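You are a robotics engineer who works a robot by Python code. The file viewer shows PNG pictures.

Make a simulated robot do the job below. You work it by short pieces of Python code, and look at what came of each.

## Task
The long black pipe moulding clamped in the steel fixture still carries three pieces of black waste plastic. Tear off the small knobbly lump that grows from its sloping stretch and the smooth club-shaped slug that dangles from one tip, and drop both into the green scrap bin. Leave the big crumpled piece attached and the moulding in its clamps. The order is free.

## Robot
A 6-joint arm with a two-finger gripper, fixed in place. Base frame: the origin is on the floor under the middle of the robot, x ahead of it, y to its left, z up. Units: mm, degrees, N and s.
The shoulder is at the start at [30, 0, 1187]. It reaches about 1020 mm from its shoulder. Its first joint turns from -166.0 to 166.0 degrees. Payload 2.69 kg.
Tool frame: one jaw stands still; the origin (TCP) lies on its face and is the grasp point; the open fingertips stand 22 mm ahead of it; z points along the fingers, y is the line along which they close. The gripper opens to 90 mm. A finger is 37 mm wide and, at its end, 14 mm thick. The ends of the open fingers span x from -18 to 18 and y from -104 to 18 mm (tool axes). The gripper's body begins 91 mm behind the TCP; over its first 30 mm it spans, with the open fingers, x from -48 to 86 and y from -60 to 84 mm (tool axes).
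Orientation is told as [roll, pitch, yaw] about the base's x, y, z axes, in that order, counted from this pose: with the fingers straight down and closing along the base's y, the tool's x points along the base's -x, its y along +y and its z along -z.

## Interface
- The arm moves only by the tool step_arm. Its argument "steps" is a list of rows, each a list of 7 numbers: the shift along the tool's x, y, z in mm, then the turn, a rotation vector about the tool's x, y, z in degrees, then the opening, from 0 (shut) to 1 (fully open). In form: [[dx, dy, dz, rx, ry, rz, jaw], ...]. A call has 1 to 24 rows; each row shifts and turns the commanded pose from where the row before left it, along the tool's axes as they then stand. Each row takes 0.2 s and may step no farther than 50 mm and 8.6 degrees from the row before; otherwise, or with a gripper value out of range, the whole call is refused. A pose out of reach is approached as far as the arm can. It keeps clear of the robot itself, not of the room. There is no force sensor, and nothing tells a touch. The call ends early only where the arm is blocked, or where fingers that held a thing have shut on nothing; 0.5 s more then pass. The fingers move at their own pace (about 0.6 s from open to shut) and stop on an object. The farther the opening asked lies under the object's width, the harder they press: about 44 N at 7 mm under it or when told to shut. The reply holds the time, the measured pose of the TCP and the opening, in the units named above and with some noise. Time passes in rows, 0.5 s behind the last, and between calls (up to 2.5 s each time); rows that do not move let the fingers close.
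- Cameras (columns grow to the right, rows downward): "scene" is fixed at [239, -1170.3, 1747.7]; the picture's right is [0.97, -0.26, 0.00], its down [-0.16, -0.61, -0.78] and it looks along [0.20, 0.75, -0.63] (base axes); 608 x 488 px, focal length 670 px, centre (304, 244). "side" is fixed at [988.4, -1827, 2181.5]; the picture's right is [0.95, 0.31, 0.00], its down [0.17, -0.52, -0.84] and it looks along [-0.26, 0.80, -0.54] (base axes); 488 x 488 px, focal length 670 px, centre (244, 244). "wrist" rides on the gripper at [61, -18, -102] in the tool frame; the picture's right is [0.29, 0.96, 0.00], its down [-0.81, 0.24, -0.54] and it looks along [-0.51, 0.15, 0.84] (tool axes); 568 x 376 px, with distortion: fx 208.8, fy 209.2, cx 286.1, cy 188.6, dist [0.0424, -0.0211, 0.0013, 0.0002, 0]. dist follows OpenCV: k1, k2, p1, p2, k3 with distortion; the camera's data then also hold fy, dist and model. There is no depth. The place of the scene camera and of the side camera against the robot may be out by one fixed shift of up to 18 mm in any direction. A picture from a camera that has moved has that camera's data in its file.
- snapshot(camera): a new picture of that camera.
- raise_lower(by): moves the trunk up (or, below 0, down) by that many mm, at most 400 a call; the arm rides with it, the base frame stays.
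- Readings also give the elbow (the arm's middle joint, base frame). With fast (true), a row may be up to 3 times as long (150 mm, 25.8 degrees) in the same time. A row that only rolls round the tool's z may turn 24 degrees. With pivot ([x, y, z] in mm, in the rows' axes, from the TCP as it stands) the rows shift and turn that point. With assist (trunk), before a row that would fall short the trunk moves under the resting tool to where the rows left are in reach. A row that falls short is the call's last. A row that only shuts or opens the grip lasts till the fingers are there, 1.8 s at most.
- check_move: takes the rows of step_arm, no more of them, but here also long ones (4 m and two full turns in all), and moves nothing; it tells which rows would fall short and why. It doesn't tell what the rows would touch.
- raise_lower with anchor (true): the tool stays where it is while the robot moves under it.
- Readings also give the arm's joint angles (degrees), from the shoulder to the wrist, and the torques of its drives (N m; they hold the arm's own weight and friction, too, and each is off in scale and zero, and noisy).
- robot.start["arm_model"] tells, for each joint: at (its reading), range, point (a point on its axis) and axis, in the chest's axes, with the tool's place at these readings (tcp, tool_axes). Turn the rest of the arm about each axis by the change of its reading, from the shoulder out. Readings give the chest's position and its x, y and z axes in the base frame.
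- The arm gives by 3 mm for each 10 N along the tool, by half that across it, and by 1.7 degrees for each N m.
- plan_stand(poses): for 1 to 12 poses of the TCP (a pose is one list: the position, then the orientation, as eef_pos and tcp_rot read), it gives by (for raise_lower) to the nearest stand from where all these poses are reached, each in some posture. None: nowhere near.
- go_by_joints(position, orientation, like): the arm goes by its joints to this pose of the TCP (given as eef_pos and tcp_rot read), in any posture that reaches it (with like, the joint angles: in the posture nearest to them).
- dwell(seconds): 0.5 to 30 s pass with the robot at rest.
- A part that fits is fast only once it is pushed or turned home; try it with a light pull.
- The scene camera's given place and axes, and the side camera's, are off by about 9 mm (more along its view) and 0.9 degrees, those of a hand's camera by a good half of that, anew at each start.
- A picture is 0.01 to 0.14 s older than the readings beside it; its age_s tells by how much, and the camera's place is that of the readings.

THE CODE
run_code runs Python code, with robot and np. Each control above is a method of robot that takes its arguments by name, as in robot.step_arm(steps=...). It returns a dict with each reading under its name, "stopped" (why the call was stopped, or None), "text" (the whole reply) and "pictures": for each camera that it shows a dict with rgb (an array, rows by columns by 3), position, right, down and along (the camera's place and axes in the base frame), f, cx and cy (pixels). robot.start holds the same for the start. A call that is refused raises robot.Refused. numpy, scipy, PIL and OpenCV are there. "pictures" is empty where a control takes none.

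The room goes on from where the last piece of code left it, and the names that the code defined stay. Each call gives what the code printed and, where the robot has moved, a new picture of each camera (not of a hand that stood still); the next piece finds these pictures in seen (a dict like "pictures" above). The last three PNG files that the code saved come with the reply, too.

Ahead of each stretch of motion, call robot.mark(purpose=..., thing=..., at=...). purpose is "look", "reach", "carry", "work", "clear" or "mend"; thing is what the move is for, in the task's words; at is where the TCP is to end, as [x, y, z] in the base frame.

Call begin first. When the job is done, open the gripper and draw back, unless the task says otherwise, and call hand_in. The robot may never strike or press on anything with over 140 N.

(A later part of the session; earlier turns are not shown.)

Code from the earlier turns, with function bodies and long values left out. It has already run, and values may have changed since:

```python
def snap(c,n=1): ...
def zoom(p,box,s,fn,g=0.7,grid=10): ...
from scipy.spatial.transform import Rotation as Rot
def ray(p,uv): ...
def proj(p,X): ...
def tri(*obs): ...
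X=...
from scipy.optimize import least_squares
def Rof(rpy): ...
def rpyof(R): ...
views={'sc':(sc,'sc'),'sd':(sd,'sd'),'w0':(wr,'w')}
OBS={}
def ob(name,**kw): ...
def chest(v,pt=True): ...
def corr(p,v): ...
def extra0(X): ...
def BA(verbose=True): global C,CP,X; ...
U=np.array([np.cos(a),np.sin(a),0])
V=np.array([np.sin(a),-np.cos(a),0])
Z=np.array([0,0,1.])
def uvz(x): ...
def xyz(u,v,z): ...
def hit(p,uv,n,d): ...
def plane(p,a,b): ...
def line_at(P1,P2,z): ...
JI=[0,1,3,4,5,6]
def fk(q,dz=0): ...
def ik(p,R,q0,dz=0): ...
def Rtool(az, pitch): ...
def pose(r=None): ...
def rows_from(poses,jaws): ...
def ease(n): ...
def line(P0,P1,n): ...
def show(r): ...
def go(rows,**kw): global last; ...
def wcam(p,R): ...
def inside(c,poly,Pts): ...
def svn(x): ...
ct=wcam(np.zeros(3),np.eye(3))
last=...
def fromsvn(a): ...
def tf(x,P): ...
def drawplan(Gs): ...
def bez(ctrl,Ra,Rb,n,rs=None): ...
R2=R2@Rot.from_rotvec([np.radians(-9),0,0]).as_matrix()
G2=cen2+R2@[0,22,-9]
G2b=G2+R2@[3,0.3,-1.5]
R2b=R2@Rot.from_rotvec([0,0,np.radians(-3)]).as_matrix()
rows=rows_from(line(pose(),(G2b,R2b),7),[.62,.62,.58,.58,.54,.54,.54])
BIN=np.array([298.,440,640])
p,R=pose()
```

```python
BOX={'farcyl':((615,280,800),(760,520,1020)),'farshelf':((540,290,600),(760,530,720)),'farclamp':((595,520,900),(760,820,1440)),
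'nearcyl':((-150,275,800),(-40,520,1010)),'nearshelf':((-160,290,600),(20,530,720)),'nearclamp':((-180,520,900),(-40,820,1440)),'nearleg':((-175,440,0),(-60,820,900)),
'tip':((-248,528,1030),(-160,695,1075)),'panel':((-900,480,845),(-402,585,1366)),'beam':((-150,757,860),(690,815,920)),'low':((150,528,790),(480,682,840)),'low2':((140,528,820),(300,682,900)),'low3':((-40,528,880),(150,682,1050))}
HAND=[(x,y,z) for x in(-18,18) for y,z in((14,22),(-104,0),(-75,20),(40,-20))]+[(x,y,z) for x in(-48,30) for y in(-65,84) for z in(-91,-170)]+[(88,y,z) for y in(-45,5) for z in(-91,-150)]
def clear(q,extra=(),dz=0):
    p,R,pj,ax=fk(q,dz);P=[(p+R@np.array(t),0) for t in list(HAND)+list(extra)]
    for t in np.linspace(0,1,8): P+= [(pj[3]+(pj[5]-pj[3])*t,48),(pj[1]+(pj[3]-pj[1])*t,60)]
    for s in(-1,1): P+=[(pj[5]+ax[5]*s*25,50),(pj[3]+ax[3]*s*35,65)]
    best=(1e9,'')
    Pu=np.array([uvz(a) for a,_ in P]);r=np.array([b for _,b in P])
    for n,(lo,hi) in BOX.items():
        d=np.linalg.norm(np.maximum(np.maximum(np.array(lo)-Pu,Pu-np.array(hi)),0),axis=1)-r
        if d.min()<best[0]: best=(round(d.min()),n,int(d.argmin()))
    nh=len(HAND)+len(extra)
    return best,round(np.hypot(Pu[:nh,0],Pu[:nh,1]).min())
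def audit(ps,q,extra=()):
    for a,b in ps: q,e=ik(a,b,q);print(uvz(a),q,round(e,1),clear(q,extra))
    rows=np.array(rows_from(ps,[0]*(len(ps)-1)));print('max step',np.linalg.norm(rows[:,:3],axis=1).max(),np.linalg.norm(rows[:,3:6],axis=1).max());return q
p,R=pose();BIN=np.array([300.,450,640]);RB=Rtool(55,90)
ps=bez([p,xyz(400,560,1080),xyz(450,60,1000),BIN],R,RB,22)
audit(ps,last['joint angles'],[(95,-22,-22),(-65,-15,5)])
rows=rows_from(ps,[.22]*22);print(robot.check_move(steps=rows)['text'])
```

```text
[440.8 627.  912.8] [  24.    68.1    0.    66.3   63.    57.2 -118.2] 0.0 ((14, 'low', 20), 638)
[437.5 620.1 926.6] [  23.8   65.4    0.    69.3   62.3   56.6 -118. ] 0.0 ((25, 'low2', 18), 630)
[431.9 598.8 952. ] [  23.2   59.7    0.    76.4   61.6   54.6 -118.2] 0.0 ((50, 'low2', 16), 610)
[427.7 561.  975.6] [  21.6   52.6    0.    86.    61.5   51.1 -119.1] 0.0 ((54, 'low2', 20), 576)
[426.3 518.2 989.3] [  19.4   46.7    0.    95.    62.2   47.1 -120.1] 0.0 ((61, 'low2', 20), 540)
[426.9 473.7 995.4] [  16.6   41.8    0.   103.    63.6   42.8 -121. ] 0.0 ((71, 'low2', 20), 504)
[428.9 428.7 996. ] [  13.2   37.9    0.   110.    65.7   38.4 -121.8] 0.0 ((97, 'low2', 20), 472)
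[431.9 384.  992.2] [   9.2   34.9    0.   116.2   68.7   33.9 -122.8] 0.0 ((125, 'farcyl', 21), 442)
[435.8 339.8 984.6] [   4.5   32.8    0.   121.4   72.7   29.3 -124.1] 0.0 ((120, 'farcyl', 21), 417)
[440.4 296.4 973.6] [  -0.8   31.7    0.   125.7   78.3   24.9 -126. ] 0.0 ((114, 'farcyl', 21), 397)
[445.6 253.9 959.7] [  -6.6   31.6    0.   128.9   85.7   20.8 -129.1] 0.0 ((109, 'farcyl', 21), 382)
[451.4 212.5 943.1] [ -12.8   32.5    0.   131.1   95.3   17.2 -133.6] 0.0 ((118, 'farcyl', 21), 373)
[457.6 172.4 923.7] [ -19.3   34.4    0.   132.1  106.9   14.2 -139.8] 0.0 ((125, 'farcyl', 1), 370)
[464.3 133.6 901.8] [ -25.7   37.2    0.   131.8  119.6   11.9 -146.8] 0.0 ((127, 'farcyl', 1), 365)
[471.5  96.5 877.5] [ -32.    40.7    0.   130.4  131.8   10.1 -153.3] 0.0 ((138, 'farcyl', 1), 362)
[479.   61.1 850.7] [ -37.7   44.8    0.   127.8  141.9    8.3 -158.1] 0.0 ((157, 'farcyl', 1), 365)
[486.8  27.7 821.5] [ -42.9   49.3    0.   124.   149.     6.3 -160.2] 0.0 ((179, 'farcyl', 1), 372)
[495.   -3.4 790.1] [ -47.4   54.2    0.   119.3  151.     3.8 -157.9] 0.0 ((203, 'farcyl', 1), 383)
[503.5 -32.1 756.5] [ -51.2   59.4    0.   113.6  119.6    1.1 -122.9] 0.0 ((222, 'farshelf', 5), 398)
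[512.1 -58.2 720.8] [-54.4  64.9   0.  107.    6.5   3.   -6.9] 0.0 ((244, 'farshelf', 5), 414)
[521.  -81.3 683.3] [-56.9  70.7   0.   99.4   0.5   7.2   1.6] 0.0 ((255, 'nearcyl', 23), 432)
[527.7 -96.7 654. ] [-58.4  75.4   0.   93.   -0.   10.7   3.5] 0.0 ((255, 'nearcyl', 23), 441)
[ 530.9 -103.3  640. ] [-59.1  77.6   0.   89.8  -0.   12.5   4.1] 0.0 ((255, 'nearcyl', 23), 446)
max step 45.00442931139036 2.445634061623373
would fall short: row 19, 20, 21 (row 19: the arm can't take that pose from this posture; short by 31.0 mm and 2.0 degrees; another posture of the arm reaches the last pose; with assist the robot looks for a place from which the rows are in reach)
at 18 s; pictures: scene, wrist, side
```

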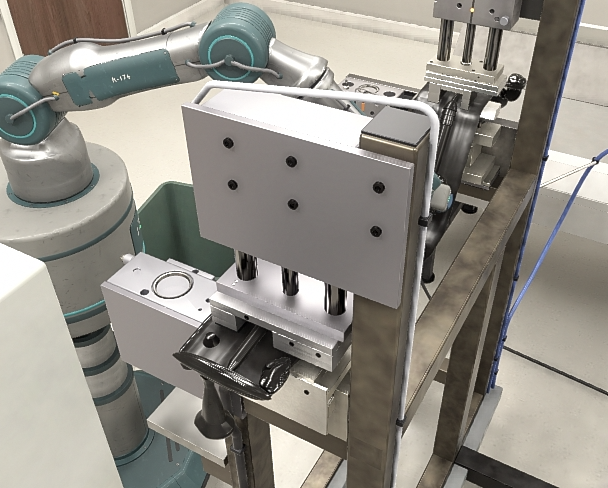

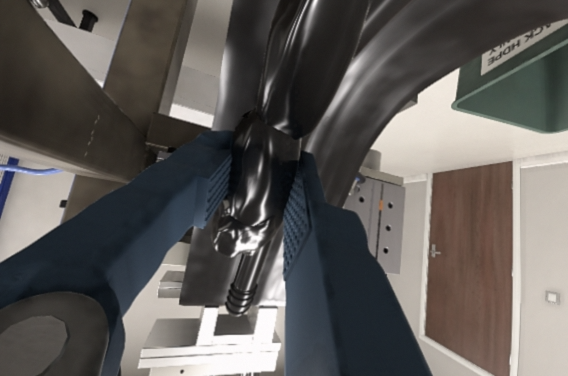

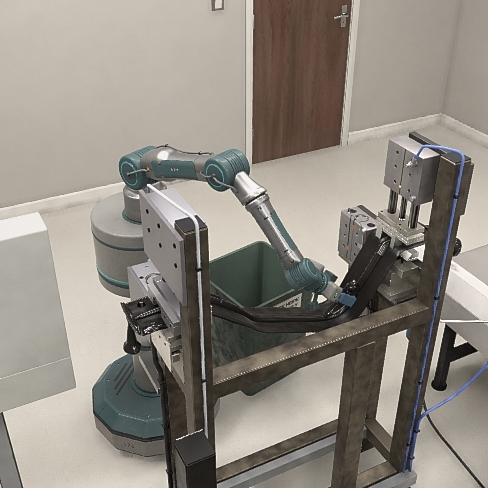

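```python
def jpath(Q,n):
    from math import comb
    Q=np.array(Q,float);m=len(Q)-1;t=np.linspace(0,1,120)
    Qs=sum(comb(m,i)*((1-t)**(m-i)*t**i)[:,None]*Q[i] for i in range(m+1))
    F=[fk(q)[:2] for q in Qs]
    dl=[np.linalg.norm([np.linalg.norm(b[0]-a[0])/50,np.degrees(Rot.from_matrix(a[1].T@b[1]).magnitude())/8.6],4) for a,b in zip(F[:-1],F[1:])]
    L=np.r_[0,np.cumsum(dl)];print('min rows',L[-1]);L/=L[-1]
    return [fk(np.array([np.interp(s,L,Qs[:,k]) for k in range(7)]))[:2] for s in ease(n)]
p,R=pose();qa,_=ik(p,R,last['joint angles'])
BIN=np.array([295.,450,670]);qb,_=ik(BIN,Rtool(60,91),[-59,73,0,88,0,20,0]);print(qb)
ps=jpath([qa,[22,38,0,90,50,55,-100],[-40,30,0,115,10,35,-25],qb],23)
audit(ps,qa,[(95,-22,-22),(-65,-15,5)])
rows=rows_from(ps,[.22]*23);print(robot.check_move(steps=rows)['text'])
```

```text
[-59.5  73.7   0.   92.8  -0.   14.5  -0.4]
min rows 18.528712040054863
[440.8 627.  912.8] [  24.    68.1    0.    66.3   63.    57.2 -118.2] 0.0 ((14, 'low', 20), 638)
[440.4 622.8 927.4] [  23.7   65.9    0.    68.    62.    57.  -116.7] 0.0 ((27, 'low2', 18), 634)
[444.8 606.  954.5] [  22.4   61.4    0.    71.9   59.4   56.4 -112.9] 0.0 ((49, 'beam', 5), 625)
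[457.8 573.5 978.3] [  19.6   56.5    0.    76.6   55.8   55.2 -107. ] 0.0 ((81, 'low2', 20), 610)
[473.4 536.5 991.2] [  16.2   52.7    0.    80.5   52.2   53.8 -101. ] 0.0 ((65, 'farclamp', 21), 596)
[489.2 497.6 997.3] [ 12.4  49.8   0.   83.9  48.7  52.3 -94.9] 0.0 ((48, 'farclamp', 21), 583)
[503.9 457.8 998.6] [  8.4  47.6   0.   86.9  45.2  50.8 -88.9] 0.0 ((51, 'farcyl', 21), 571)
[517.2 417.3 996.4] [  4.2  45.9   0.   89.6  41.8  49.1 -82.7] 0.0 ((35, 'farcyl', 21), 561)
[528.9 376.6 991.4] [ -0.2  44.6   0.   92.1  38.4  47.3 -76.5] 0.0 ((22, 'farcyl', 21), 552)
[539.  335.6 983.9] [ -4.8  43.7   0.   94.2  34.9  45.4 -70.2] 0.0 ((11, 'farcyl', 21), 544)
[547.5 294.6 974.1] [ -9.6  43.3   0.   96.2  31.5  43.4 -63.8] 0.0 ((2, 'farcyl', 21), 538)
[554.5 253.8 962.1] [-14.5  43.3   0.   97.9  28.1  41.3 -57.4] 0.0 ((17, 'farcyl', 21), 530)
[560.1 213.3 947.9] [-19.4  43.7   0.   99.2  24.7  39.1 -50.9] 0.0 ((14, 'farcyl', 8), 518)
[564.3 173.4 931.5] [-24.4  44.6   0.  100.3  21.3  36.7 -44.5] 0.0 ((22, 'farcyl', 1), 508)
[567.1 134.3 912.8] [-29.3  46.    0.  101.   18.1  34.3 -38.2] 0.0 ((49, 'farcyl', 1), 500)
[568.5  96.3 891.6] [-34.2  47.9   0.  101.4  15.   31.9 -32.1] 0.0 ((85, 'farcyl', 1), 493)
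[568.4  59.6 868. ] [-38.8  50.3   0.  101.4  12.1  29.4 -26.3] 0.0 ((122, 'farcyl', 1), 487)
[566.7  24.8 841.8] [-43.1  53.1   0.  100.9   9.4  26.9 -20.9] 0.0 ((157, 'farcyl', 1), 482)
[563.1  -7.8 813. ] [-47.1  56.4   0.  100.1   7.   24.3 -15.9] 0.0 ((189, 'farcyl', 5), 476)
[557.6 -37.6 781.6] [-50.8  60.1   0.   98.9   4.8  21.9 -11.3] 0.0 ((220, 'farcyl', 5), 470)
[550.1 -64.1 747.7] [-54.1  64.1   0.   97.3   2.9  19.4  -7.3] 0.0 ((250, 'farshelf', 5), 463)
[540.4 -86.8 711.7] [-56.9  68.5   0.   95.3   1.3  17.   -3.7] 0.0 ((255, 'nearcyl', 23), 456)
[ 531.8 -101.   683.4] [-58.8  72.    0.   93.7   0.4  15.3  -1.4] 0.0 ((255, 'nearcyl', 23), 449)
[ 527.4 -106.8  670. ] [-59.5  73.7   0.   92.8  -0.   14.5  -0.4] 0.0 ((255, 'nearcyl', 23), 446)
max step 43.67437603280345 4.408500000665803
every row is in reach
at 18 s; pictures: scene, wrist, side
```

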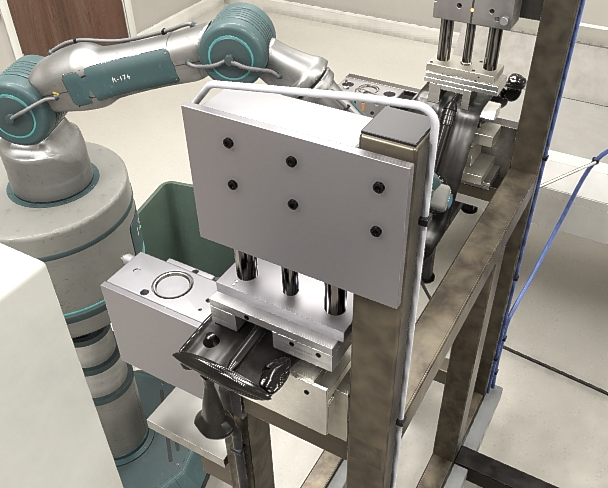

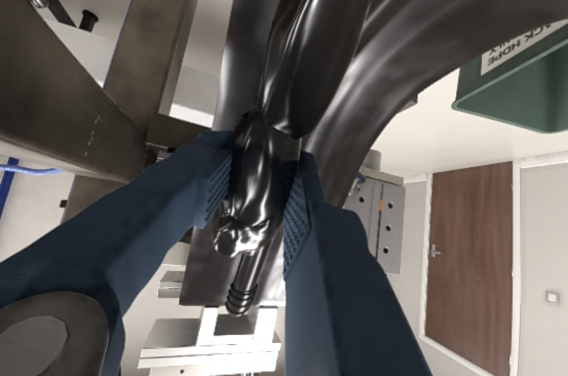

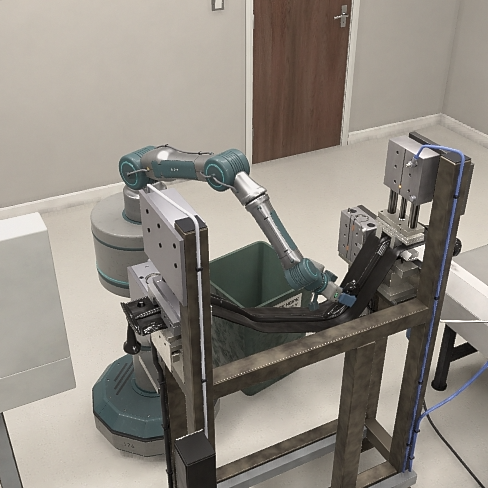

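```python
ps=jpath([qa,[26,30,0,103,52,55,-102],[-36,22,0,135,12,30,-28],qb],22)
EX=[(95,-22,-22),(-65,-15,5)]
audit(ps,qa,EX)
q=qa;cl=[]
for a,b in ps: q,e=ik(a,b,q);cl.append(clear(q,EX)[0][0])
rows=rows_from(ps,[.22]*22);t=robot.check_move(steps=rows)['text'];print(t)
if min(cl[2:])>40 and t.startswith('every'):
    robot.mark(purpose='carry',thing='small knobbly lump',at=[float(v) for v in BIN]);go(rows)
```

```text
min rows 18.4147225404569
[440.8 627.  912.8] [  24.    68.1    0.    66.3   63.    57.2 -118.2] 0.0 ((14, 'low', 20), 638)
[436.8 622.3 927.5] [  24.    65.7    0.    68.7   62.2   57.1 -117.1] 0.0 ((25, 'low2', 18), 632)
[432.2 604.7 955.7] [  23.5   60.5    0.    74.    60.2   56.4 -113.9] 0.0 ((51, 'beam', 5), 617)
[433.6 569.5 982.1] [  21.6   54.4    0.    80.7   57.1   55.2 -108.8] 0.0 ((60, 'low2', 20), 594)
[439.7 528.6 996.6] [  18.8   49.7    0.    86.5   53.8   53.7 -103.2] 0.0 ((74, 'low2', 20), 570)
[ 447.2  485.9 1003.1] [ 15.4  45.9   0.   91.4  50.5  52.  -97.4] 0.0 ((88, 'low2', 20), 549)
[ 454.5  442.7 1004.3] [ 11.7  43.    0.   95.8  47.1  50.1 -91.4] 0.0 ((100, 'farclamp', 21), 530)
[ 460.9  399.3 1001.6] [  7.6  40.7   0.   99.6  43.7  48.2 -85.3] 0.0 ((92, 'farcyl', 21), 513)
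[466.2 356.  995.6] [  3.1  39.    0.  103.1  40.2  46.1 -78.9] 0.0 ((85, 'farcyl', 21), 498)
[470.6 313.1 986.9] [ -1.8  37.8   0.  106.1  36.5  43.8 -72.1] 0.0 ((80, 'farcyl', 21), 486)
[474.3 270.6 975.5] [ -7.   37.3   0.  108.7  32.7  41.4 -65.1] 0.0 ((75, 'farcyl', 21), 472)
[477.8 228.7 961.5] [-12.7  37.4   0.  110.7  28.7  38.7 -57.7] 0.0 ((81, 'farcyl', 21), 455)
[481.9 187.8 944.6] [-18.6  38.2   0.  112.1  24.7  36.  -50.1] 0.0 ((87, 'farcyl', 8), 442)
[487.2 148.  924.7] [-24.7  39.9   0.  112.8  20.7  33.1 -42.5] 0.0 ((92, 'farcyl', 8), 433)
[493.7 109.7 901.9] [-30.6  42.4   0.  112.6  16.9  30.2 -35.2] 0.0 ((111, 'farcyl', 9), 427)
[501.1  73.  876.4] [-36.2  45.6   0.  111.7  13.4  27.5 -28.3] 0.0 ((136, 'farcyl', 1), 425)
[508.8  38.1 848.4] [-41.2  49.3   0.  109.9  10.3  24.9 -22.2] 0.0 ((160, 'farcyl', 1), 426)
[515.8   5.  818. ] [-45.8  53.4   0.  107.6   7.6  22.5 -16.7] 0.0 ((187, 'farcyl', 1), 430)
[521.6 -26.1 785.2] [-49.9  58.    0.  104.7   5.2  20.3 -11.8] 0.0 ((216, 'farcyl', 1), 434)
[525.7 -54.9 750.2] [-53.4  62.8   0.  101.3   3.2  18.2  -7.6] 0.0 ((241, 'farshelf', 5), 439)
[527.8 -81.3 713.1] [-56.6  67.8   0.   97.5   1.5  16.4  -3.9] 0.0 ((255, 'nearcyl', 23), 443)
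[527.8 -99.1 683.9] [-58.6  71.8   0.   94.4   0.4  15.1  -1.5] 0.0 ((255, 'nearcyl', 23), 445)
[ 527.4 -106.8  670. ] [-59.5  73.7   0.   92.8  -0.   14.5  -0.4] 0.0 ((255, 'nearcyl', 23), 446)
max step 45.5551491391789 4.821014271117952
every row is in reach
None t 23.5 pos [294.5, 447.8, 666.4] uvz [ 525.4 -105.6  666.4] rot [-0.4, 1.2, 60.2] open 30.6 
 q [-59.6, 73.7, 0.0, 93.5, -1.6, 13.7, 1.0] tau [-0.05, -43.83, -0.04, -3.63, -0.26, 0.06, 0.03] chest [2.5, 3.8, 1186.7]
at 23 s; pictures: scene, wrist, side
```

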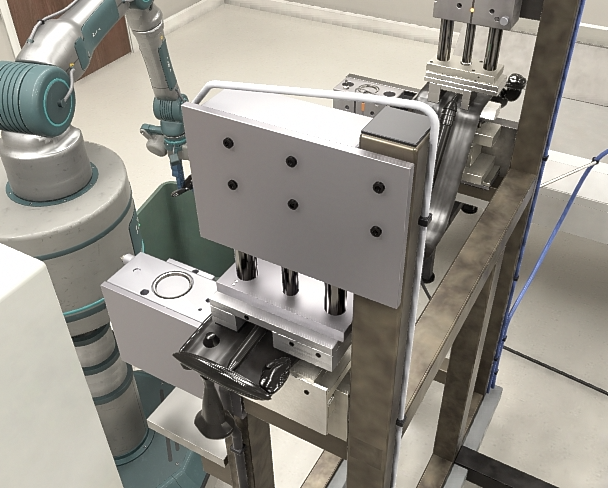

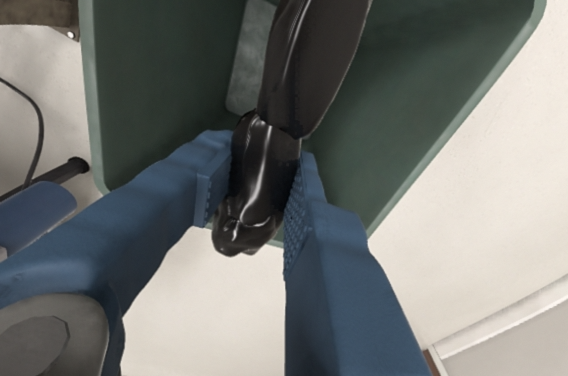

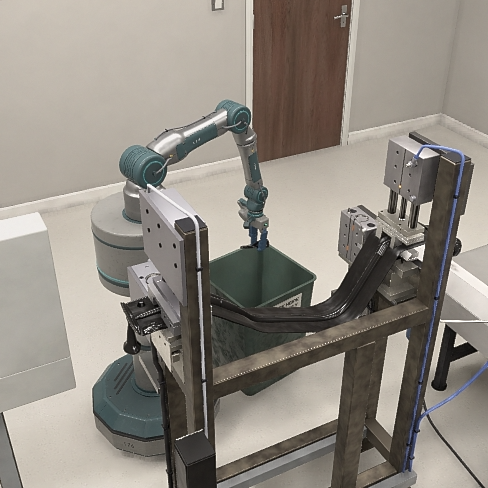

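```python
robot.mark(purpose='clear',thing='small knobbly lump',at=[float(v) for v in pose()[0]])
go([[0,0,0,0,0,0,.85]])
```

```text
None t 24.2 pos [294.5, 447.4, 666.6] uvz [ 525.2 -105.4  666.6] rot [-0.2, 0.8, 60.1] open 76.2 
 q [-59.5, 73.6, 0.0, 93.8, -0.9, 13.2, 0.3] tau [-0.95, -42.4, -0.58, -4.9, -0.19, 0.17, -0.04] chest [2.5, 3.7, 1186.7]
at 24 s; pictures: scene, wrist, side
```

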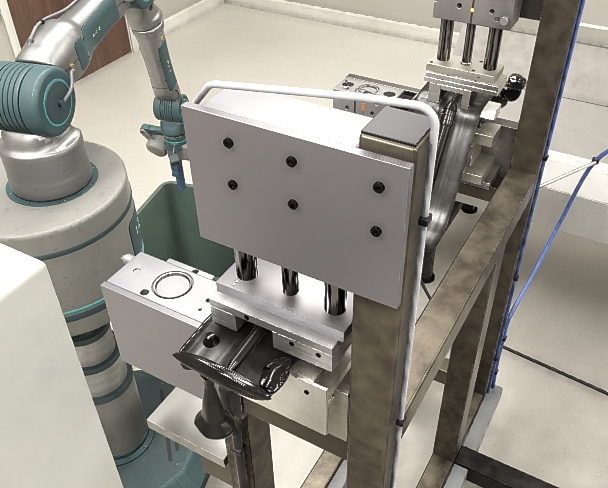

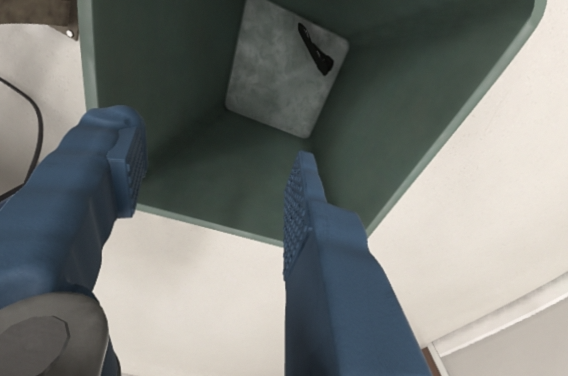

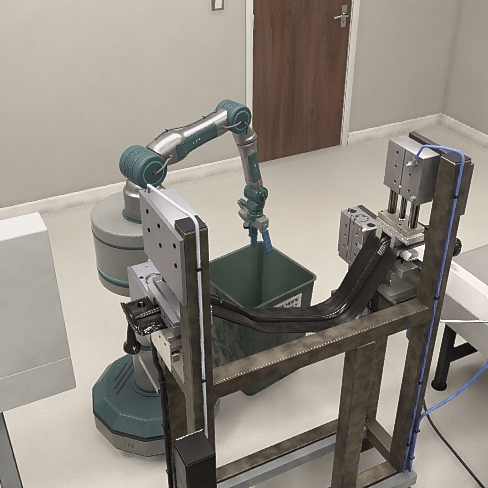

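```python
CB=X['club ball'];print(uvz(CB))
for hd in (22,30):
  for pt in (0,10,20,25):
    R=Rtool(-44.7+hd,pt);G=CB+R@[0,27,0]
    for back in (0,110):
        q,e=ik(G-back*R[:,2],R,[90,65,0,103,103,82,-169]);print(hd,pt,back,q,clear(q))
```

```text
[-235.8  581.7  930.4]
22 0 0 [  88.9   68.2    0.   107.3  113.7   88.2 -175.9] ((0, 'nearleg', 14), 430)
22 0 110 [ 102.6   67.6    0.   112.7  100.1   90.  -180.3] ((49, 'nearleg', 7), 368)
22 10 0 [  88.5   62.5    0.   110.7  112.9   77.3 -173.7] ((0, 'nearclamp', 3), 428)
22 10 110 [ 101.9   58.9    0.   117.8  100.2   79.4 -176.7] ((53, 'panel', 5), 367)
22 20 0 [  87.3   57.1    0.   112.9  111.7   66.  -170.1] ((0, 'nearclamp', 3), 430)
22 20 110 [  99.8   50.5    0.   121.1   99.7   68.4 -171.2] ((53, 'nearclamp', 0), 371)
22 25 0 [  86.4   54.6    0.   113.5  110.6   60.3 -167.7] ((0, 'nearclamp', 3), 432)
22 25 110 [  98.3   46.6    0.   122.    98.9   62.7 -167.5] ((49, 'nearclamp', 0), 374)
30 0 0 [  90.7   69.1    0.   101.9  103.9   87.8 -171.3] ((8, 'nearclamp', 3), 441)
30 0 110 [ 103.6   68.6    0.   104.6   91.1   89.9 -173.2] ((45, 'panel', 5), 398)
30 10 0 [  90.3   63.6    0.   105.4  102.3   77.5 -169.1] ((6, 'nearclamp', 3), 439)
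30 10 110 [ 103.    60.4    0.   109.7   89.9   79.9 -169.9] ((44, 'panel', 5), 398)
30 20 0 [  89.1   58.3    0.   107.8  100.3   66.9 -165.5] ((4, 'nearclamp', 3), 441)
30 20 110 [ 101.1   52.5    0.   113.2   88.3   69.8 -164.7] ((45, 'panel', 5), 400)
30 25 0 [  88.2   55.9    0.   108.6   98.9   61.6 -163.1] ((3, 'nearclamp', 3), 442)
30 25 110 [  99.7   48.8    0.   114.4   87.    64.7 -161.4] ((46, 'panel', 5), 402)
at 24 s; pictures: none, as the robot has not moved
```

```python
for uv in [(326,203),(356,213),(368,250),(392,288),(434,375)]: print(hit(ct,uv,np.array([1.,0,0]),18))
HAND=[(x,y,z) for x in(-18,18) for y,z in((14,22),(-95,5),(-75,20),(32,-30))]+[(x,y,z) for x in(-48,30) for y in(-65,84) for z in(-91,-170)]+[(88,y,z) for y in(-45,5) for z in(-91,-150)]
BOX['panel']=((-900,450,845),(-402,585,1366))
RC=Rtool(-44.7+30,20);GC=CB+RC@[0,30,0];preC=GC-115*RC[:,2]
p,R=pose();qa,_=ik(p,R,last['joint angles']);qc,_=ik(preC,RC,[101,52,0,113,88,70,-165])
from math import comb
def Qb(Q,t):
    Q=np.array(Q,float);m=len(Q)-1;return sum(comb(m,i)*((1-t)**(m-i)*t**i)[:,None]*Q[i] for i in range(m+1))
Q=[qa,[-50,20,0,135,0,30,-5],[30,-5,0,125,20,55,-45],[108,-8,0,125,55,65,-110],qc]
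ps=jpath(Q,38)
audit(ps,qa)
for i,(a,b) in enumerate(ps):
    if i>20: print(i,proj(wcam(a,b),[CB,xyz(-402,490,1000)]).ravel())
```

```text
[ 18.    8.6 -33.8]
[ 18.   21.  -35.6]
[ 18.   19.1 -54.6]
[ 18.   21.6 -66.8]
[ 18.   22.1 -84.8]
min rows 29.42356364320515
[ 525.2 -105.4  666.6] [-59.5  74.    0.   93.1  -0.9  13.7   0.3] 0.0 ((255, 'nearcyl', 21), 449)
[ 525.4 -102.1  680.4] [-59.2  72.1   0.   94.6  -0.8  14.3   0.1] 0.0 ((255, 'nearcyl', 21), 449)
[525.7 -93.  709.5] [-58.2  68.2   0.   97.5  -0.7  15.5  -0.4] 0.0 ((255, 'nearcyl', 21), 448)
[525.3 -77.1 746.9] [-56.4  63.2   0.  101.1  -0.4  17.2  -1.4] 0.0 ((255, 'nearcyl', 21), 445)
[523.7 -57.4 782.3] [-54.2  58.4   0.  104.3   0.1  19.   -2.6] 0.0 ((255, 'farcyl', 1), 441)
[520.9 -34.3 815.6] [-51.6  53.8   0.  107.2   0.6  20.8  -4. ] 0.0 ((232, 'farcyl', 1), 437)
[516.4  -8.7 846.7] [-48.5  49.4   0.  109.8   1.4  22.6  -5.6] 0.0 ((208, 'farcyl', 1), 431)
[510.2  19.  875.6] [-45.2  45.3   0.  112.1   2.2  24.4  -7.5] 0.0 ((186, 'farcyl', 1), 426)
[502.   48.1 902.5] [-41.5  41.4   0.  114.2   3.2  26.2  -9.6] 0.0 ((165, 'farcyl', 1), 420)
[491.8  78.1 927.6] [-37.4  37.7   0.  116.    4.2  28.1 -11.9] 0.0 ((150, 'farcyl', 1), 413)
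[479.3 108.5 950.9] [-33.2  34.2   0.  117.6   5.4  29.9 -14.3] 0.0 ((135, 'farcyl', 8), 407)
[464.6 139.1 972.6] [-28.6  30.9   0.  119.    6.7  31.7 -17. ] 0.0 ((132, 'farcyl', 8), 400)
[447.6 169.3 993. ] [-23.8  27.8   0.  120.2   8.1  33.6 -19.9] 0.0 ((146, 'farcyl', 8), 394)
[ 428.3  198.8 1012. ] [-18.8  24.9   0.  121.2   9.7  35.4 -23. ] 0.0 ((173, 'farcyl', 8), 388)
[ 406.9  227.5 1029.9] [-13.5  22.2   0.  122.1  11.4  37.2 -26.4] 0.0 ((197, 'farcyl', 0), 382)
[ 383.3  254.9 1046.8] [ -7.9  19.7   0.  122.9  13.2  39.  -29.9] 0.0 ((212, 'farcyl', 0), 376)
[ 357.6  281.  1062.6] [ -2.2  17.3   0.  123.5  15.1  40.9 -33.8] 0.0 ((214, 'low2', 1), 371)
[ 330.1  305.4 1077.6] [  3.8  15.1   0.  124.   17.2  42.7 -37.9] 0.0 ((193, 'low3', 5), 366)
[ 300.9  328.2 1091.7] [ 10.   13.2   0.  124.4  19.5  44.5 -42.2] 0.0 ((158, 'low3', 5), 362)
[ 270.1  349.  1105. ] [ 16.5  11.4   0.  124.6  21.9  46.4 -46.9] 0.0 ((127, 'low3', 5), 358)
[ 237.9  368.  1117.4] [ 23.   10.    0.  124.8  24.5  48.2 -51.8] 0.0 ((100, 'low3', 1), 355)
[ 204.6  385.  1129. ] [ 29.7   8.8   0.  124.8  27.3  50.  -57. ] 0.0 ((80, 'low3', 1), 353)
[ 170.3  400.2 1139.6] [ 36.5   7.9   0.  124.8  30.2  51.7 -62.5] 0.0 ((76, 'low3', 1), 352)
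[ 135.1  413.5 1149.2] [ 43.4   7.4   0.  124.6  33.3  53.4 -68.3] 0.0 ((72, 'nearclamp', 36), 346)
[  99.4  425.  1157.6] [ 50.2   7.2   0.  124.3  36.5  55.1 -74.3] 0.0 ((51, 'nearclamp', 9), 341)
[  63.   434.7 1164.7] [ 56.8   7.4   0.  124.   39.9  56.7 -80.6] 0.0 ((23, 'nearclamp', 9), 338)
[  26.4  442.8 1170. ] [ 63.3   8.1   0.  123.6  43.5  58.3 -87.1] 0.0 ((14, 'nearclamp', 8), 336)
[ -10.6  449.4 1173.5] [ 69.5   9.2   0.  123.1  47.1  59.7 -93.7] 0.0 ((0, 'nearclamp', 1), 337)
[ -47.6  454.4 1174.5] [  75.4   10.8    0.   122.6   50.9   61.1 -100.5] 0.0 ((0, 'nearclamp', 1), 339)
[ -84.5  458.  1172.8] [  80.9   13.     0.   121.9   54.8   62.4 -107.5] 0.0 ((0, 'nearclamp', 1), 344)
[-120.9  460.4 1167.5] [  85.9   15.7    0.   121.2   58.8   63.7 -114.7] 0.0 ((0, 'nearclamp', 2), 351)
[-156.5  461.8 1157.8] [  90.5   19.     0.   120.4   62.9   64.8 -122. ] 0.0 ((17, 'nearclamp', 2), 360)
[-190.3  462.7 1142.5] [  94.5   23.1    0.   119.5   67.2   65.9 -129.6] 0.0 ((36, 'tip', 6), 370)
[-220.8  463.4 1120.2] [  97.7   28.     0.   118.5   71.7   67.  -137.4] 0.0 ((33, 'tip', 6), 381)
[-245.3  464.8 1090.3] [ 100.1   33.6    0.   117.4   76.2   67.9 -145.1] 0.0 ((49, 'tip', 2), 390)
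[-261.1  467.  1053.9] [ 101.5   39.7    0.   116.2   80.4   68.7 -152.5] 0.0 ((45, 'tip', 0), 397)
[-267.1  469.9 1014.1] [ 102.    45.7    0.   115.1   84.3   69.3 -158.9] 0.0 ((42, 'panel', 12), 399)
[-265.9  472.1  983.8] [ 101.8   50.1    0.   114.3   86.8   69.7 -163.2] 0.0 ((42, 'panel', 12), 397)
[-263.8  473.1  969.7] [ 101.7   52.1    0.   113.9   87.9   69.9 -165.1] 0.0 ((44, 'panel', 12), 396)
max step 40.60941279197173 5.248633678633672
21 [-40536.4 -37897.7    496.3    469.6]
22 [-204572.5 -180036.6     508.4     459.5]
23 [-3363071.6 -2841700.9      518.3      449. ]
24 [-4.0e+10 -3.4e+10  5.2e+02  4.4e+02]
25 [9795611.5 8243991.5     521.3     421.3]
26 [136979.2 120504.7    498.8    392. ]
27 [10631.2 10042.3   427.5   322.6]
28 [1432.8 1413.3  216.8  125.1]
29 [ 253.8  150.4 -468.3 -542.6]
30 [  102.8   -82.3 -3405.5 -3565.3]
31 [   125.2   -110.5 -26459.6 -28483.1]
32 [     173.9      -88.5 -1053627.6 -1175777.3]
33 [ 2.2e+02 -5.1e+01  5.4e+08  6.0e+08]
34 [  249.5    -8.5 45619.  44125.3]
35 [ 265.8   35.4 1201.5  807.2]
36 [268.3  77.3  53.8 122.2]
37 [263.2 106.6  -8.1 182.5]
38 [259.1 119.7   8.2 213.4]
at 24 s; pictures: none, as the robot has not moved
```

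```python
BL=np.array([b[0] for b in BOX.values()],float);BH=np.array([b[1] for b in BOX.values()],float);MU=np.stack([U,V,Z],1)
def dists(q,extra=()):
    p,R,pj,ax=fk(q);Hh=p+np.array(list(HAND)+list(extra))@R.T;t=np.linspace(0,1,6)[:,None]
    P=np.vstack([Hh,pj[3]+(pj[5]-pj[3])*t,pj[5]+ax[5]*25,pj[5]-ax[5]*25])@MU;r=np.r_[np.zeros(len(Hh)),np.full(8,50)]
    d=np.maximum(BL[:,None]-P,P-BH[:,None]);D=np.linalg.norm(np.maximum(d,0),axis=2)+np.minimum(d.max(2),0)-r
    return p,R,D.min(0),np.hypot(Hh[:,0],Hh[:,1]).min()
def optpath(Q,extra=(),marg=70):
    Q=np.array(Q,float);t=np.linspace(0,1,26)
    d0=dists(Q[0],extra)[2].min();d1=dists(Q[-1],extra)[2].min()
    mg=np.minimum(marg,np.minimum(d0+t*200,d1+(1-t)*200))
    def f(x):
        W=Q.copy();W[1:-1][:,JI]=x.reshape(-1,6);qs=Qb(W,t);F=[dists(q,extra) for q in qs]
        Pp=np.array([a[0] for a in F])
        return np.concatenate([np.diff(Pp,axis=0).ravel()/50,np.diff(qs,axis=0).ravel()/10,np.diff(Pp,2,axis=0).ravel()/30]+[np.maximum(m-a[2],0)/8 for a,m in zip(F,mg)]+[np.maximum(270-np.array([a[3] for a in F]),0)/10,np.maximum(qs[:,3]-136,0),np.maximum(-166-qs[:,6],0)])
    s=least_squares(f,Q[1:-1][:,JI].ravel(),max_nfev=25);Q[1:-1][:,JI]=s.x.reshape(-1,6);return Q
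Q=optpath(Q);print(Q)
ps=jpath(Q,36);audit(ps,qa)
```

```text
[[ -59.5   74.     0.    93.1   -0.9   13.7    0.3]
 [ -34.4   49.3    0.   134.2    9.1   28.9  -37.2]
 [  34.7   -1.2    0.   128.4   55.6   83.3  -96.8]
 [ 123.7  -10.2    0.   150.6   37.6   68.2 -109.9]
 [ 101.7   52.1    0.   113.9   87.9   69.9 -165.1]]
min rows 28.040556091120152
[ 525.2 -105.4  666.6] [-59.5  74.    0.   93.1  -0.9  13.7   0.3] 0.0 ((255, 'nearcyl', 21), 449)
[517.6 -94.8 672.2] [-58.5  73.    0.   94.7  -0.5  14.3  -1.1] 0.0 ((255, 'nearcyl', 21), 441)
[502.3 -72.3 685.6] [-56.3  70.9   0.   97.8   0.5  15.7  -4.3] 0.0 ((255, 'nearcyl', 21), 427)
[483.5 -42.7 706.2] [-52.9  67.8   0.  101.7   2.1  17.9  -8.7] 0.0 ((242, 'farshelf', 5), 410)
[466.3 -13.9 729. ] [-49.1  64.6   0.  105.2   3.9  20.3 -13.3] 0.0 ((219, 'farshelf', 1), 397)
[449.9  14.1 753.4] [-45.   61.3   0.  108.5   5.8  22.9 -17.9] 0.0 ((196, 'farshelf', 1), 386)
[434.   41.2 778.9] [-40.6  57.8   0.  111.4   8.   25.7 -22.6] 0.0 ((180, 'farshelf', 1), 377)
[418.2  67.3 805.1] [-35.8  54.3   0.  114.1  10.2  28.6 -27.4] 0.0 ((163, 'farcyl', 36), 368)
[402.2  92.6 831.7] [-30.7  50.7   0.  116.5  12.6  31.6 -32.3] 0.0 ((152, 'farcyl', 9), 361)
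[385.9 116.9 858.4] [-25.3  47.1   0.  118.7  15.   34.6 -37.1] 0.0 ((150, 'farcyl', 9), 355)
[369.1 140.2 884.8] [-19.6  43.5   0.  120.8  17.5  37.7 -42. ] 0.0 ((161, 'farcyl', 38), 348)
[351.7 162.6 910.6] [-13.7  40.    0.  122.6  19.9  40.7 -46.9] 0.0 ((181, 'farcyl', 38), 342)
[333.7 184.  935.8] [ -7.6  36.5   0.  124.3  22.4  43.7 -51.7] 0.0 ((215, 'farcyl', 38), 336)
[314.9 204.4 960. ] [ -1.3  33.2   0.  125.8  24.8  46.5 -56.5] 0.0 ((229, 'low3', 36), 330)
[295.2 223.9 983. ] [  5.2  30.    0.  127.2  27.2  49.3 -61.2] 0.0 ((200, 'low3', 36), 324)
[ 274.5  242.4 1004.9] [ 11.7  27.    0.  128.5  29.5  51.9 -65.8] 0.0 ((176, 'low3', 13), 318)
[ 252.8  259.9 1025.4] [ 18.4  24.1   0.  129.6  31.7  54.4 -70.4] 0.0 ((161, 'low3', 13), 313)
[ 230.   276.3 1044.5] [ 25.1  21.5   0.  130.7  33.9  56.8 -74.9] 0.0 ((150, 'low3', 9), 307)
[ 205.9  291.5 1062. ] [ 31.8  19.1   0.  131.6  36.1  58.9 -79.4] 0.0 ((129, 'nearclamp', 36), 303)
[ 180.7  305.4 1078. ] [ 38.6  17.    0.  132.4  38.2  60.9 -83.8] 0.0 ((104, 'nearclamp', 36), 296)
[ 154.2  318.  1092.4] [ 45.4  15.2   0.  133.1  40.2  62.7 -88.2] 0.0 ((83, 'nearclamp', 38), 289)
[ 126.5  329.3 1105. ] [ 52.1  13.7   0.  133.6  42.2  64.3 -92.6] 0.0 ((69, 'nearclamp', 38), 282)
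[  97.6  339.2 1115.8] [ 58.8  12.6   0.  134.1  44.3  65.8 -97. ] 0.0 ((75, 'nearclamp', 38), 276)
[  67.6  347.7 1124.7] [  65.3   11.9    0.   134.4   46.3   67.  -101.4] 0.0 ((80, 'nearcyl', 5), 272)
[  36.5  354.9 1131.5] [  71.7   11.6    0.   134.5   48.4   68.  -105.9] 0.0 ((67, 'nearcyl', 5), 269)
[   4.3  360.9 1136.2] [  77.8   11.9    0.   134.4   50.6   68.8 -110.5] 0.0 ((68, 'nearcyl', 5), 268)
[ -28.8  366.  1138.3] [  83.6   12.7    0.   134.1   52.9   69.4 -115.1] 0.0 ((73, 'nearcyl', 6), 270)
[ -62.9  370.5 1137.6] [  89.    14.2    0.   133.4   55.4   69.8 -120. ] 0.0 ((71, 'nearclamp', 1), 275)
[ -97.5  374.9 1133.5] [  93.9   16.5    0.   132.5   58.2   70.1 -125.1] 0.0 ((69, 'nearclamp', 1), 282)
[-132.2  380.1 1125.4] [  98.1   19.6    0.   131.1   61.4   70.1 -130.4] 0.0 ((68, 'nearclamp', 1), 292)
[-166.2  387.2 1112.3] [ 101.4   23.6    0.   129.2   65.    70.1 -136.1] 0.0 ((72, 'nearclamp', 2), 306)
[-197.8  397.2 1093.5] [ 103.6   28.4    0.   126.9   69.    70.  -141.9] 0.0 ((66, 'nearcyl', 4), 323)
[-224.9  411.1 1068.9] [ 104.6   33.9    0.   124.    73.5   69.8 -147.9] 0.0 ((59, 'tip', 2), 342)
[-245.3  428.9 1039.6] [ 104.5   39.8    0.   120.9   78.1   69.8 -153.8] 0.0 ((61, 'tip', 2), 362)
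[-258.2  449.2 1007.2] [ 103.5   45.8    0.   117.6   82.8   69.8 -159.4] 0.0 ((56, 'panel', 8), 379)
[-262.9  465.4  981.8] [ 102.3   50.1    0.   115.1   86.3   69.8 -163.3] 0.0 ((49, 'panel', 8), 391)
[-263.8  473.1  969.7] [ 101.7   52.1    0.   113.9   87.9   69.9 -165.1] 0.0 ((44, 'panel', 12), 396)
max step 40.614655533156906 6.23135519876537
at 24 s; pictures: none, as the robot has not moved
```

```python
print('tube',uvz(tri((C['sc'],(210,84)),(C['sd'],(147.5,184.5)))[0]))
def jseg(Q,n,a=0,b=1):
    Qs=Qb(Q,np.linspace(0,1,160));F=[fk(q)[:2] for q in Qs]
    dl=[np.linalg.norm([np.linalg.norm(y[0]-x[0])/50,np.degrees(Rot.from_matrix(x[1].T@y[1]).magnitude())/8.6],4) for x,y in zip(F[:-1],F[1:])]
    L=np.r_[0,np.cumsum(dl)];L/=L[-1]
    return [fk(np.array([np.interp(a+(b-a)*s,L,Qs[:,k]) for k in range(7)]))[:2] for s in ease(n)]
ps=jseg(Q,22,0,.64);rows=rows_from(ps,[.85]*22)
t=robot.check_move(steps=rows)['text'];print(t,uvz(ps[-1][0]))
if t.startswith('every'):
    robot.mark(purpose='reach',thing='smooth club-shaped slug',at=[float(v) for v in preC]);go(rows)
```

```text
tube [-144.2  571.8 1413.2]
every row is in reach [  74.1  346.  1123. ]
None t 30.0 pos [300.1, -188.3, 1124.2] uvz [  77.2  345.8 1124.2] rot [37.8, -30.1, -5.7] open 76.2 
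 q [63.7, 11.3, 0.0, 134.7, 45.9, 66.8, -100.0] tau [-0.46, -20.22, -0.42, -7.22, 0.75, 0.85, -0.08] chest [1.9, -1.1, 1186.3]
at 30 s; pictures: scene, wrist, side
```

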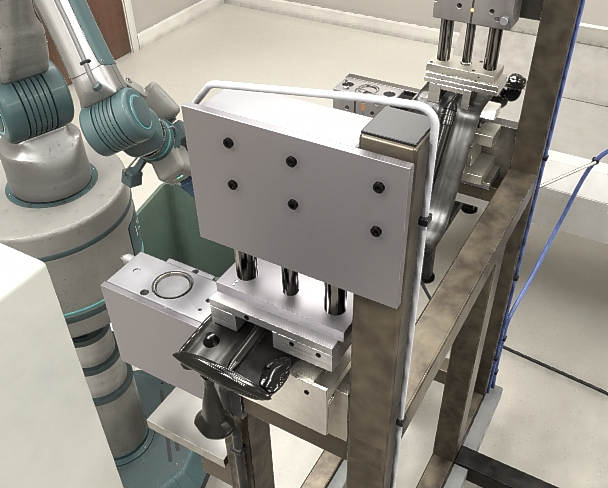

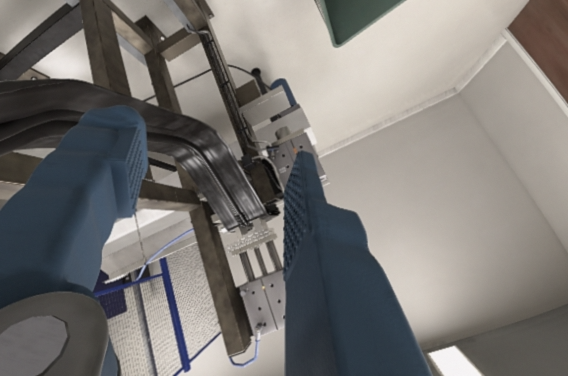

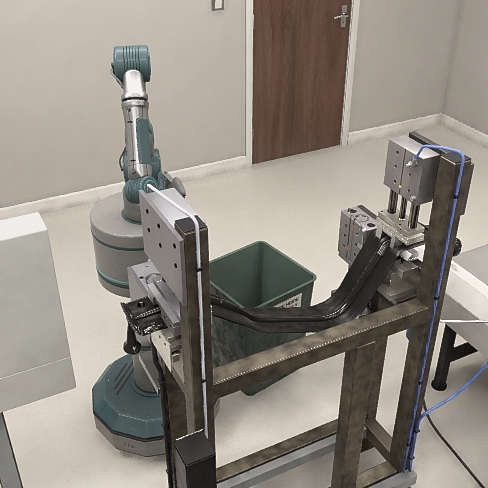

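```python
ps=jseg(Q,11,.64,.925);ps[0]=pose();rows=rows_from(ps,[.85]*11)
t=robot.check_move(steps=rows)['text'];print(t,uvz(ps[-1][0]))
if t.startswith('every'):
    go(rows)
    S6={c:snap(c,4) for c in ['side','wrist','scene']}
    zoom(S6['wrist'],(0,0,568,376),2.5,'a.png',g=0.7,grid=20)
```

```text
every row is in reach [-236.8  420.2 1053.7]
None t 33.3 pos [131.3, -465.6, 1054.1] uvz [-238.6  420.8 1054.1] rot [15.4, -65.2, -25.7] open 76.2 
 q [104.8, 36.7, 0.0, 122.6, 75.8, 69.9, -151.1] tau [-0.34, -31.6, 0.34, -6.59, 0.44, 1.24, 0.07] chest [-0.2, -3.0, 1186.2]
at 33 s; pictures: scene, wrist, side, a.png
```

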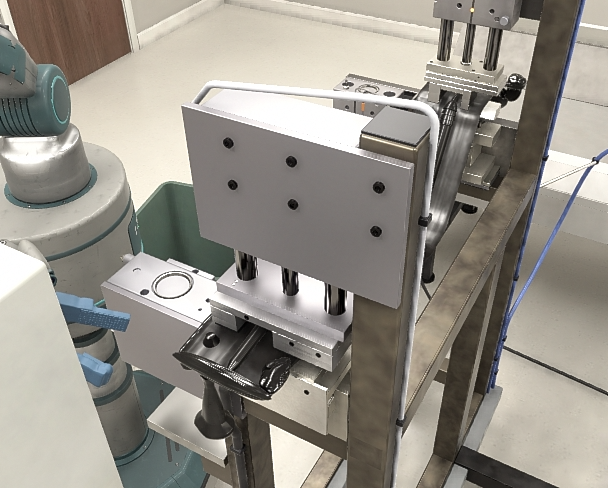

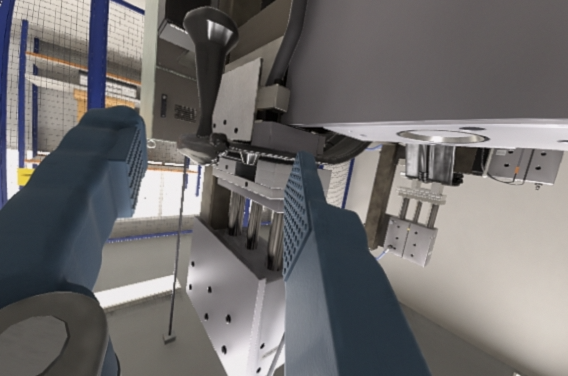

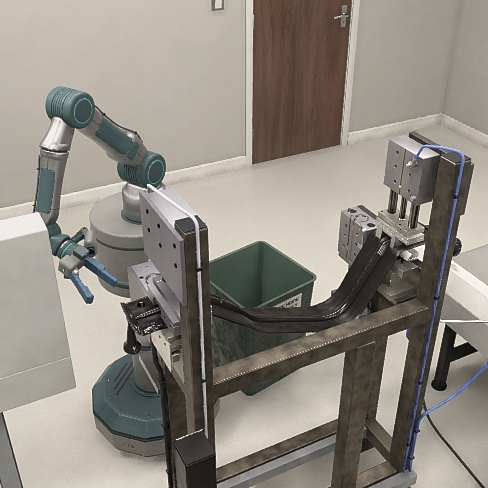

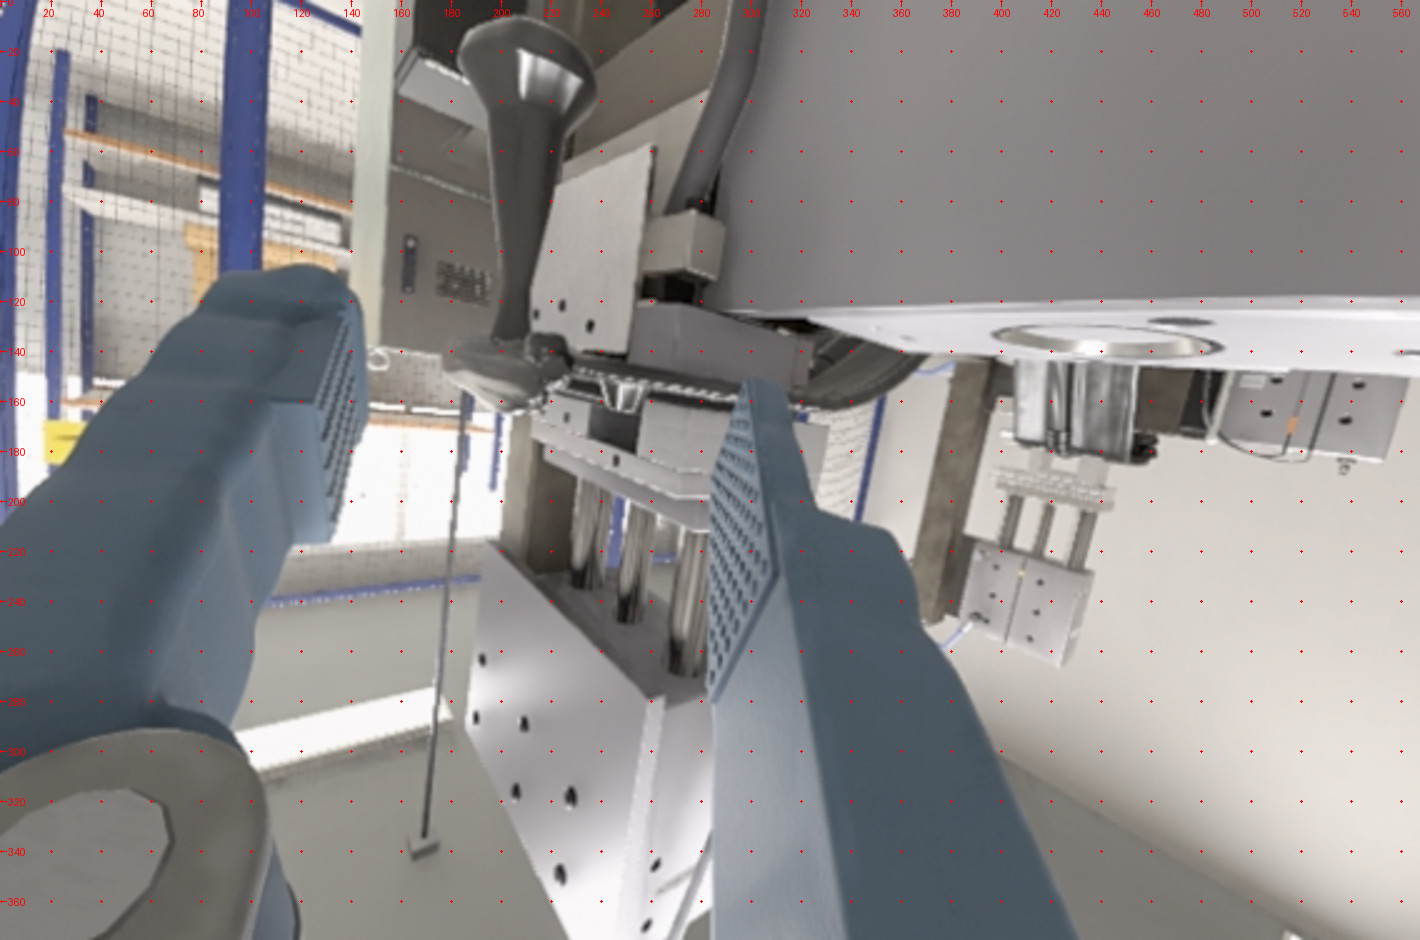

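```python
views['w6']=(S6['wrist'],'w')
for n,uv in dict(b1=(223.3,349),b2=(205.8,316),b3=(190,286.5),b4=(227.8,318.3),b5=(209.3,289),b6=(192.3,263.5),nearhole=(472,128),orange=(516.5,169.5),led=(407.5,229.3),hc1=(537.5,167.5),hc2=(506,164.7)).items(): ob(n,w6=uv)
ob('ch1',sc=(246,317),w6=(245.8,183.6));ob('ch2',sc=(291,343.3),w6=(226,166.3),sd=(164,316));ob('bh',sc=(306,391.7),sd=(164.6,343.5),w6=(213.8,125.2))
BA(False)
for n in ['b1','b3','nearhole','nearcorner','club ball','tip corner L','ch1','ch2','bh']: print(n,uvz(X[n]),{v:np.round(proj(C[v],X[n])-uv,1).tolist() for v,uv in OBS[n].items()})
print(proj(C['w6'],X['club ball']))
zoom(S6['wrist'],(160,0,310,180),6,'a.png',g=0.5)
zoom(S6['scene'],(40,270,160,400),7,'b.png')
p,R=pose()
for t in [(16,0,22),(-16,0,22),(-16,10,22)]: print(t,proj(C['sc'],p+R@t))
print('panel',uvz(tri((C['sc'],(45,263)),(C['sd'],(47,229)))[0]))
```

```text
{'sc': [-4.65, 14.29, 2.44, -0.32, -0.62, 0.8], 'sd': [-2.67, 5.28, -18.79, 0.27, 0.1, 0.08], 'w': [-3.44, -2.45, 3.92, -0.31, 0.33, -0.01]} 18.541959344605186
b1 [-163.8  599.9 1356.8] {'sc': [0.2, 0.1], 'sd': [-0.2, -0.2], 'w6': [0.1, 0.2]}
b3 [-164.3  780.1 1357. ] {'sc': [0.0, -0.0], 'sd': [-0.1, 0.0], 'w6': [-0.0, -0.1]}
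nearhole [-127.   373.   999.7] {'sc': [-0.1, -0.2], 'sd': [0.1, -0.2], 'w6': [-0.1, -0.1]}
nearcorner [-149.   299.7  997.3] {'sc': [-0.0, -0.3], 'sd': [-0.2, 0.6]}
club ball [-236.1  579.1  927.2] {'sc': [-0.0, 0.1], 'sd': [0.1, -0.2]}
tip corner L [-240.4  527.9 1047.8] {'sc': [-0.0, 0.1], 'sd': [0.1, -0.2]}
ch1 [-163.5  600.1 1085.5] {'sc': [-0.0, -0.0], 'w6': [-0.0, -0.0]}
ch2 [-163.9  670.1 1070.6] {'sc': [-0.2, 0.1], 'w6': [0.1, 0.3], 'sd': [0.2, 0.5]}
bh [-179.6  700.7 1006. ] {'sc': [-0.0, -0.1], 'sd': [-0.0, 0.3], 'w6': [-0.0, 0.0]}
[212.3  32.4]
(16, 0, 22) [125.1 332. ]
(-16, 0, 22) [130.2 318.9]
(-16, 10, 22) [131.1 313.3]
panel [-405.4  574.9 1357.3]
at 33 s; pictures: a.png, b.png
```

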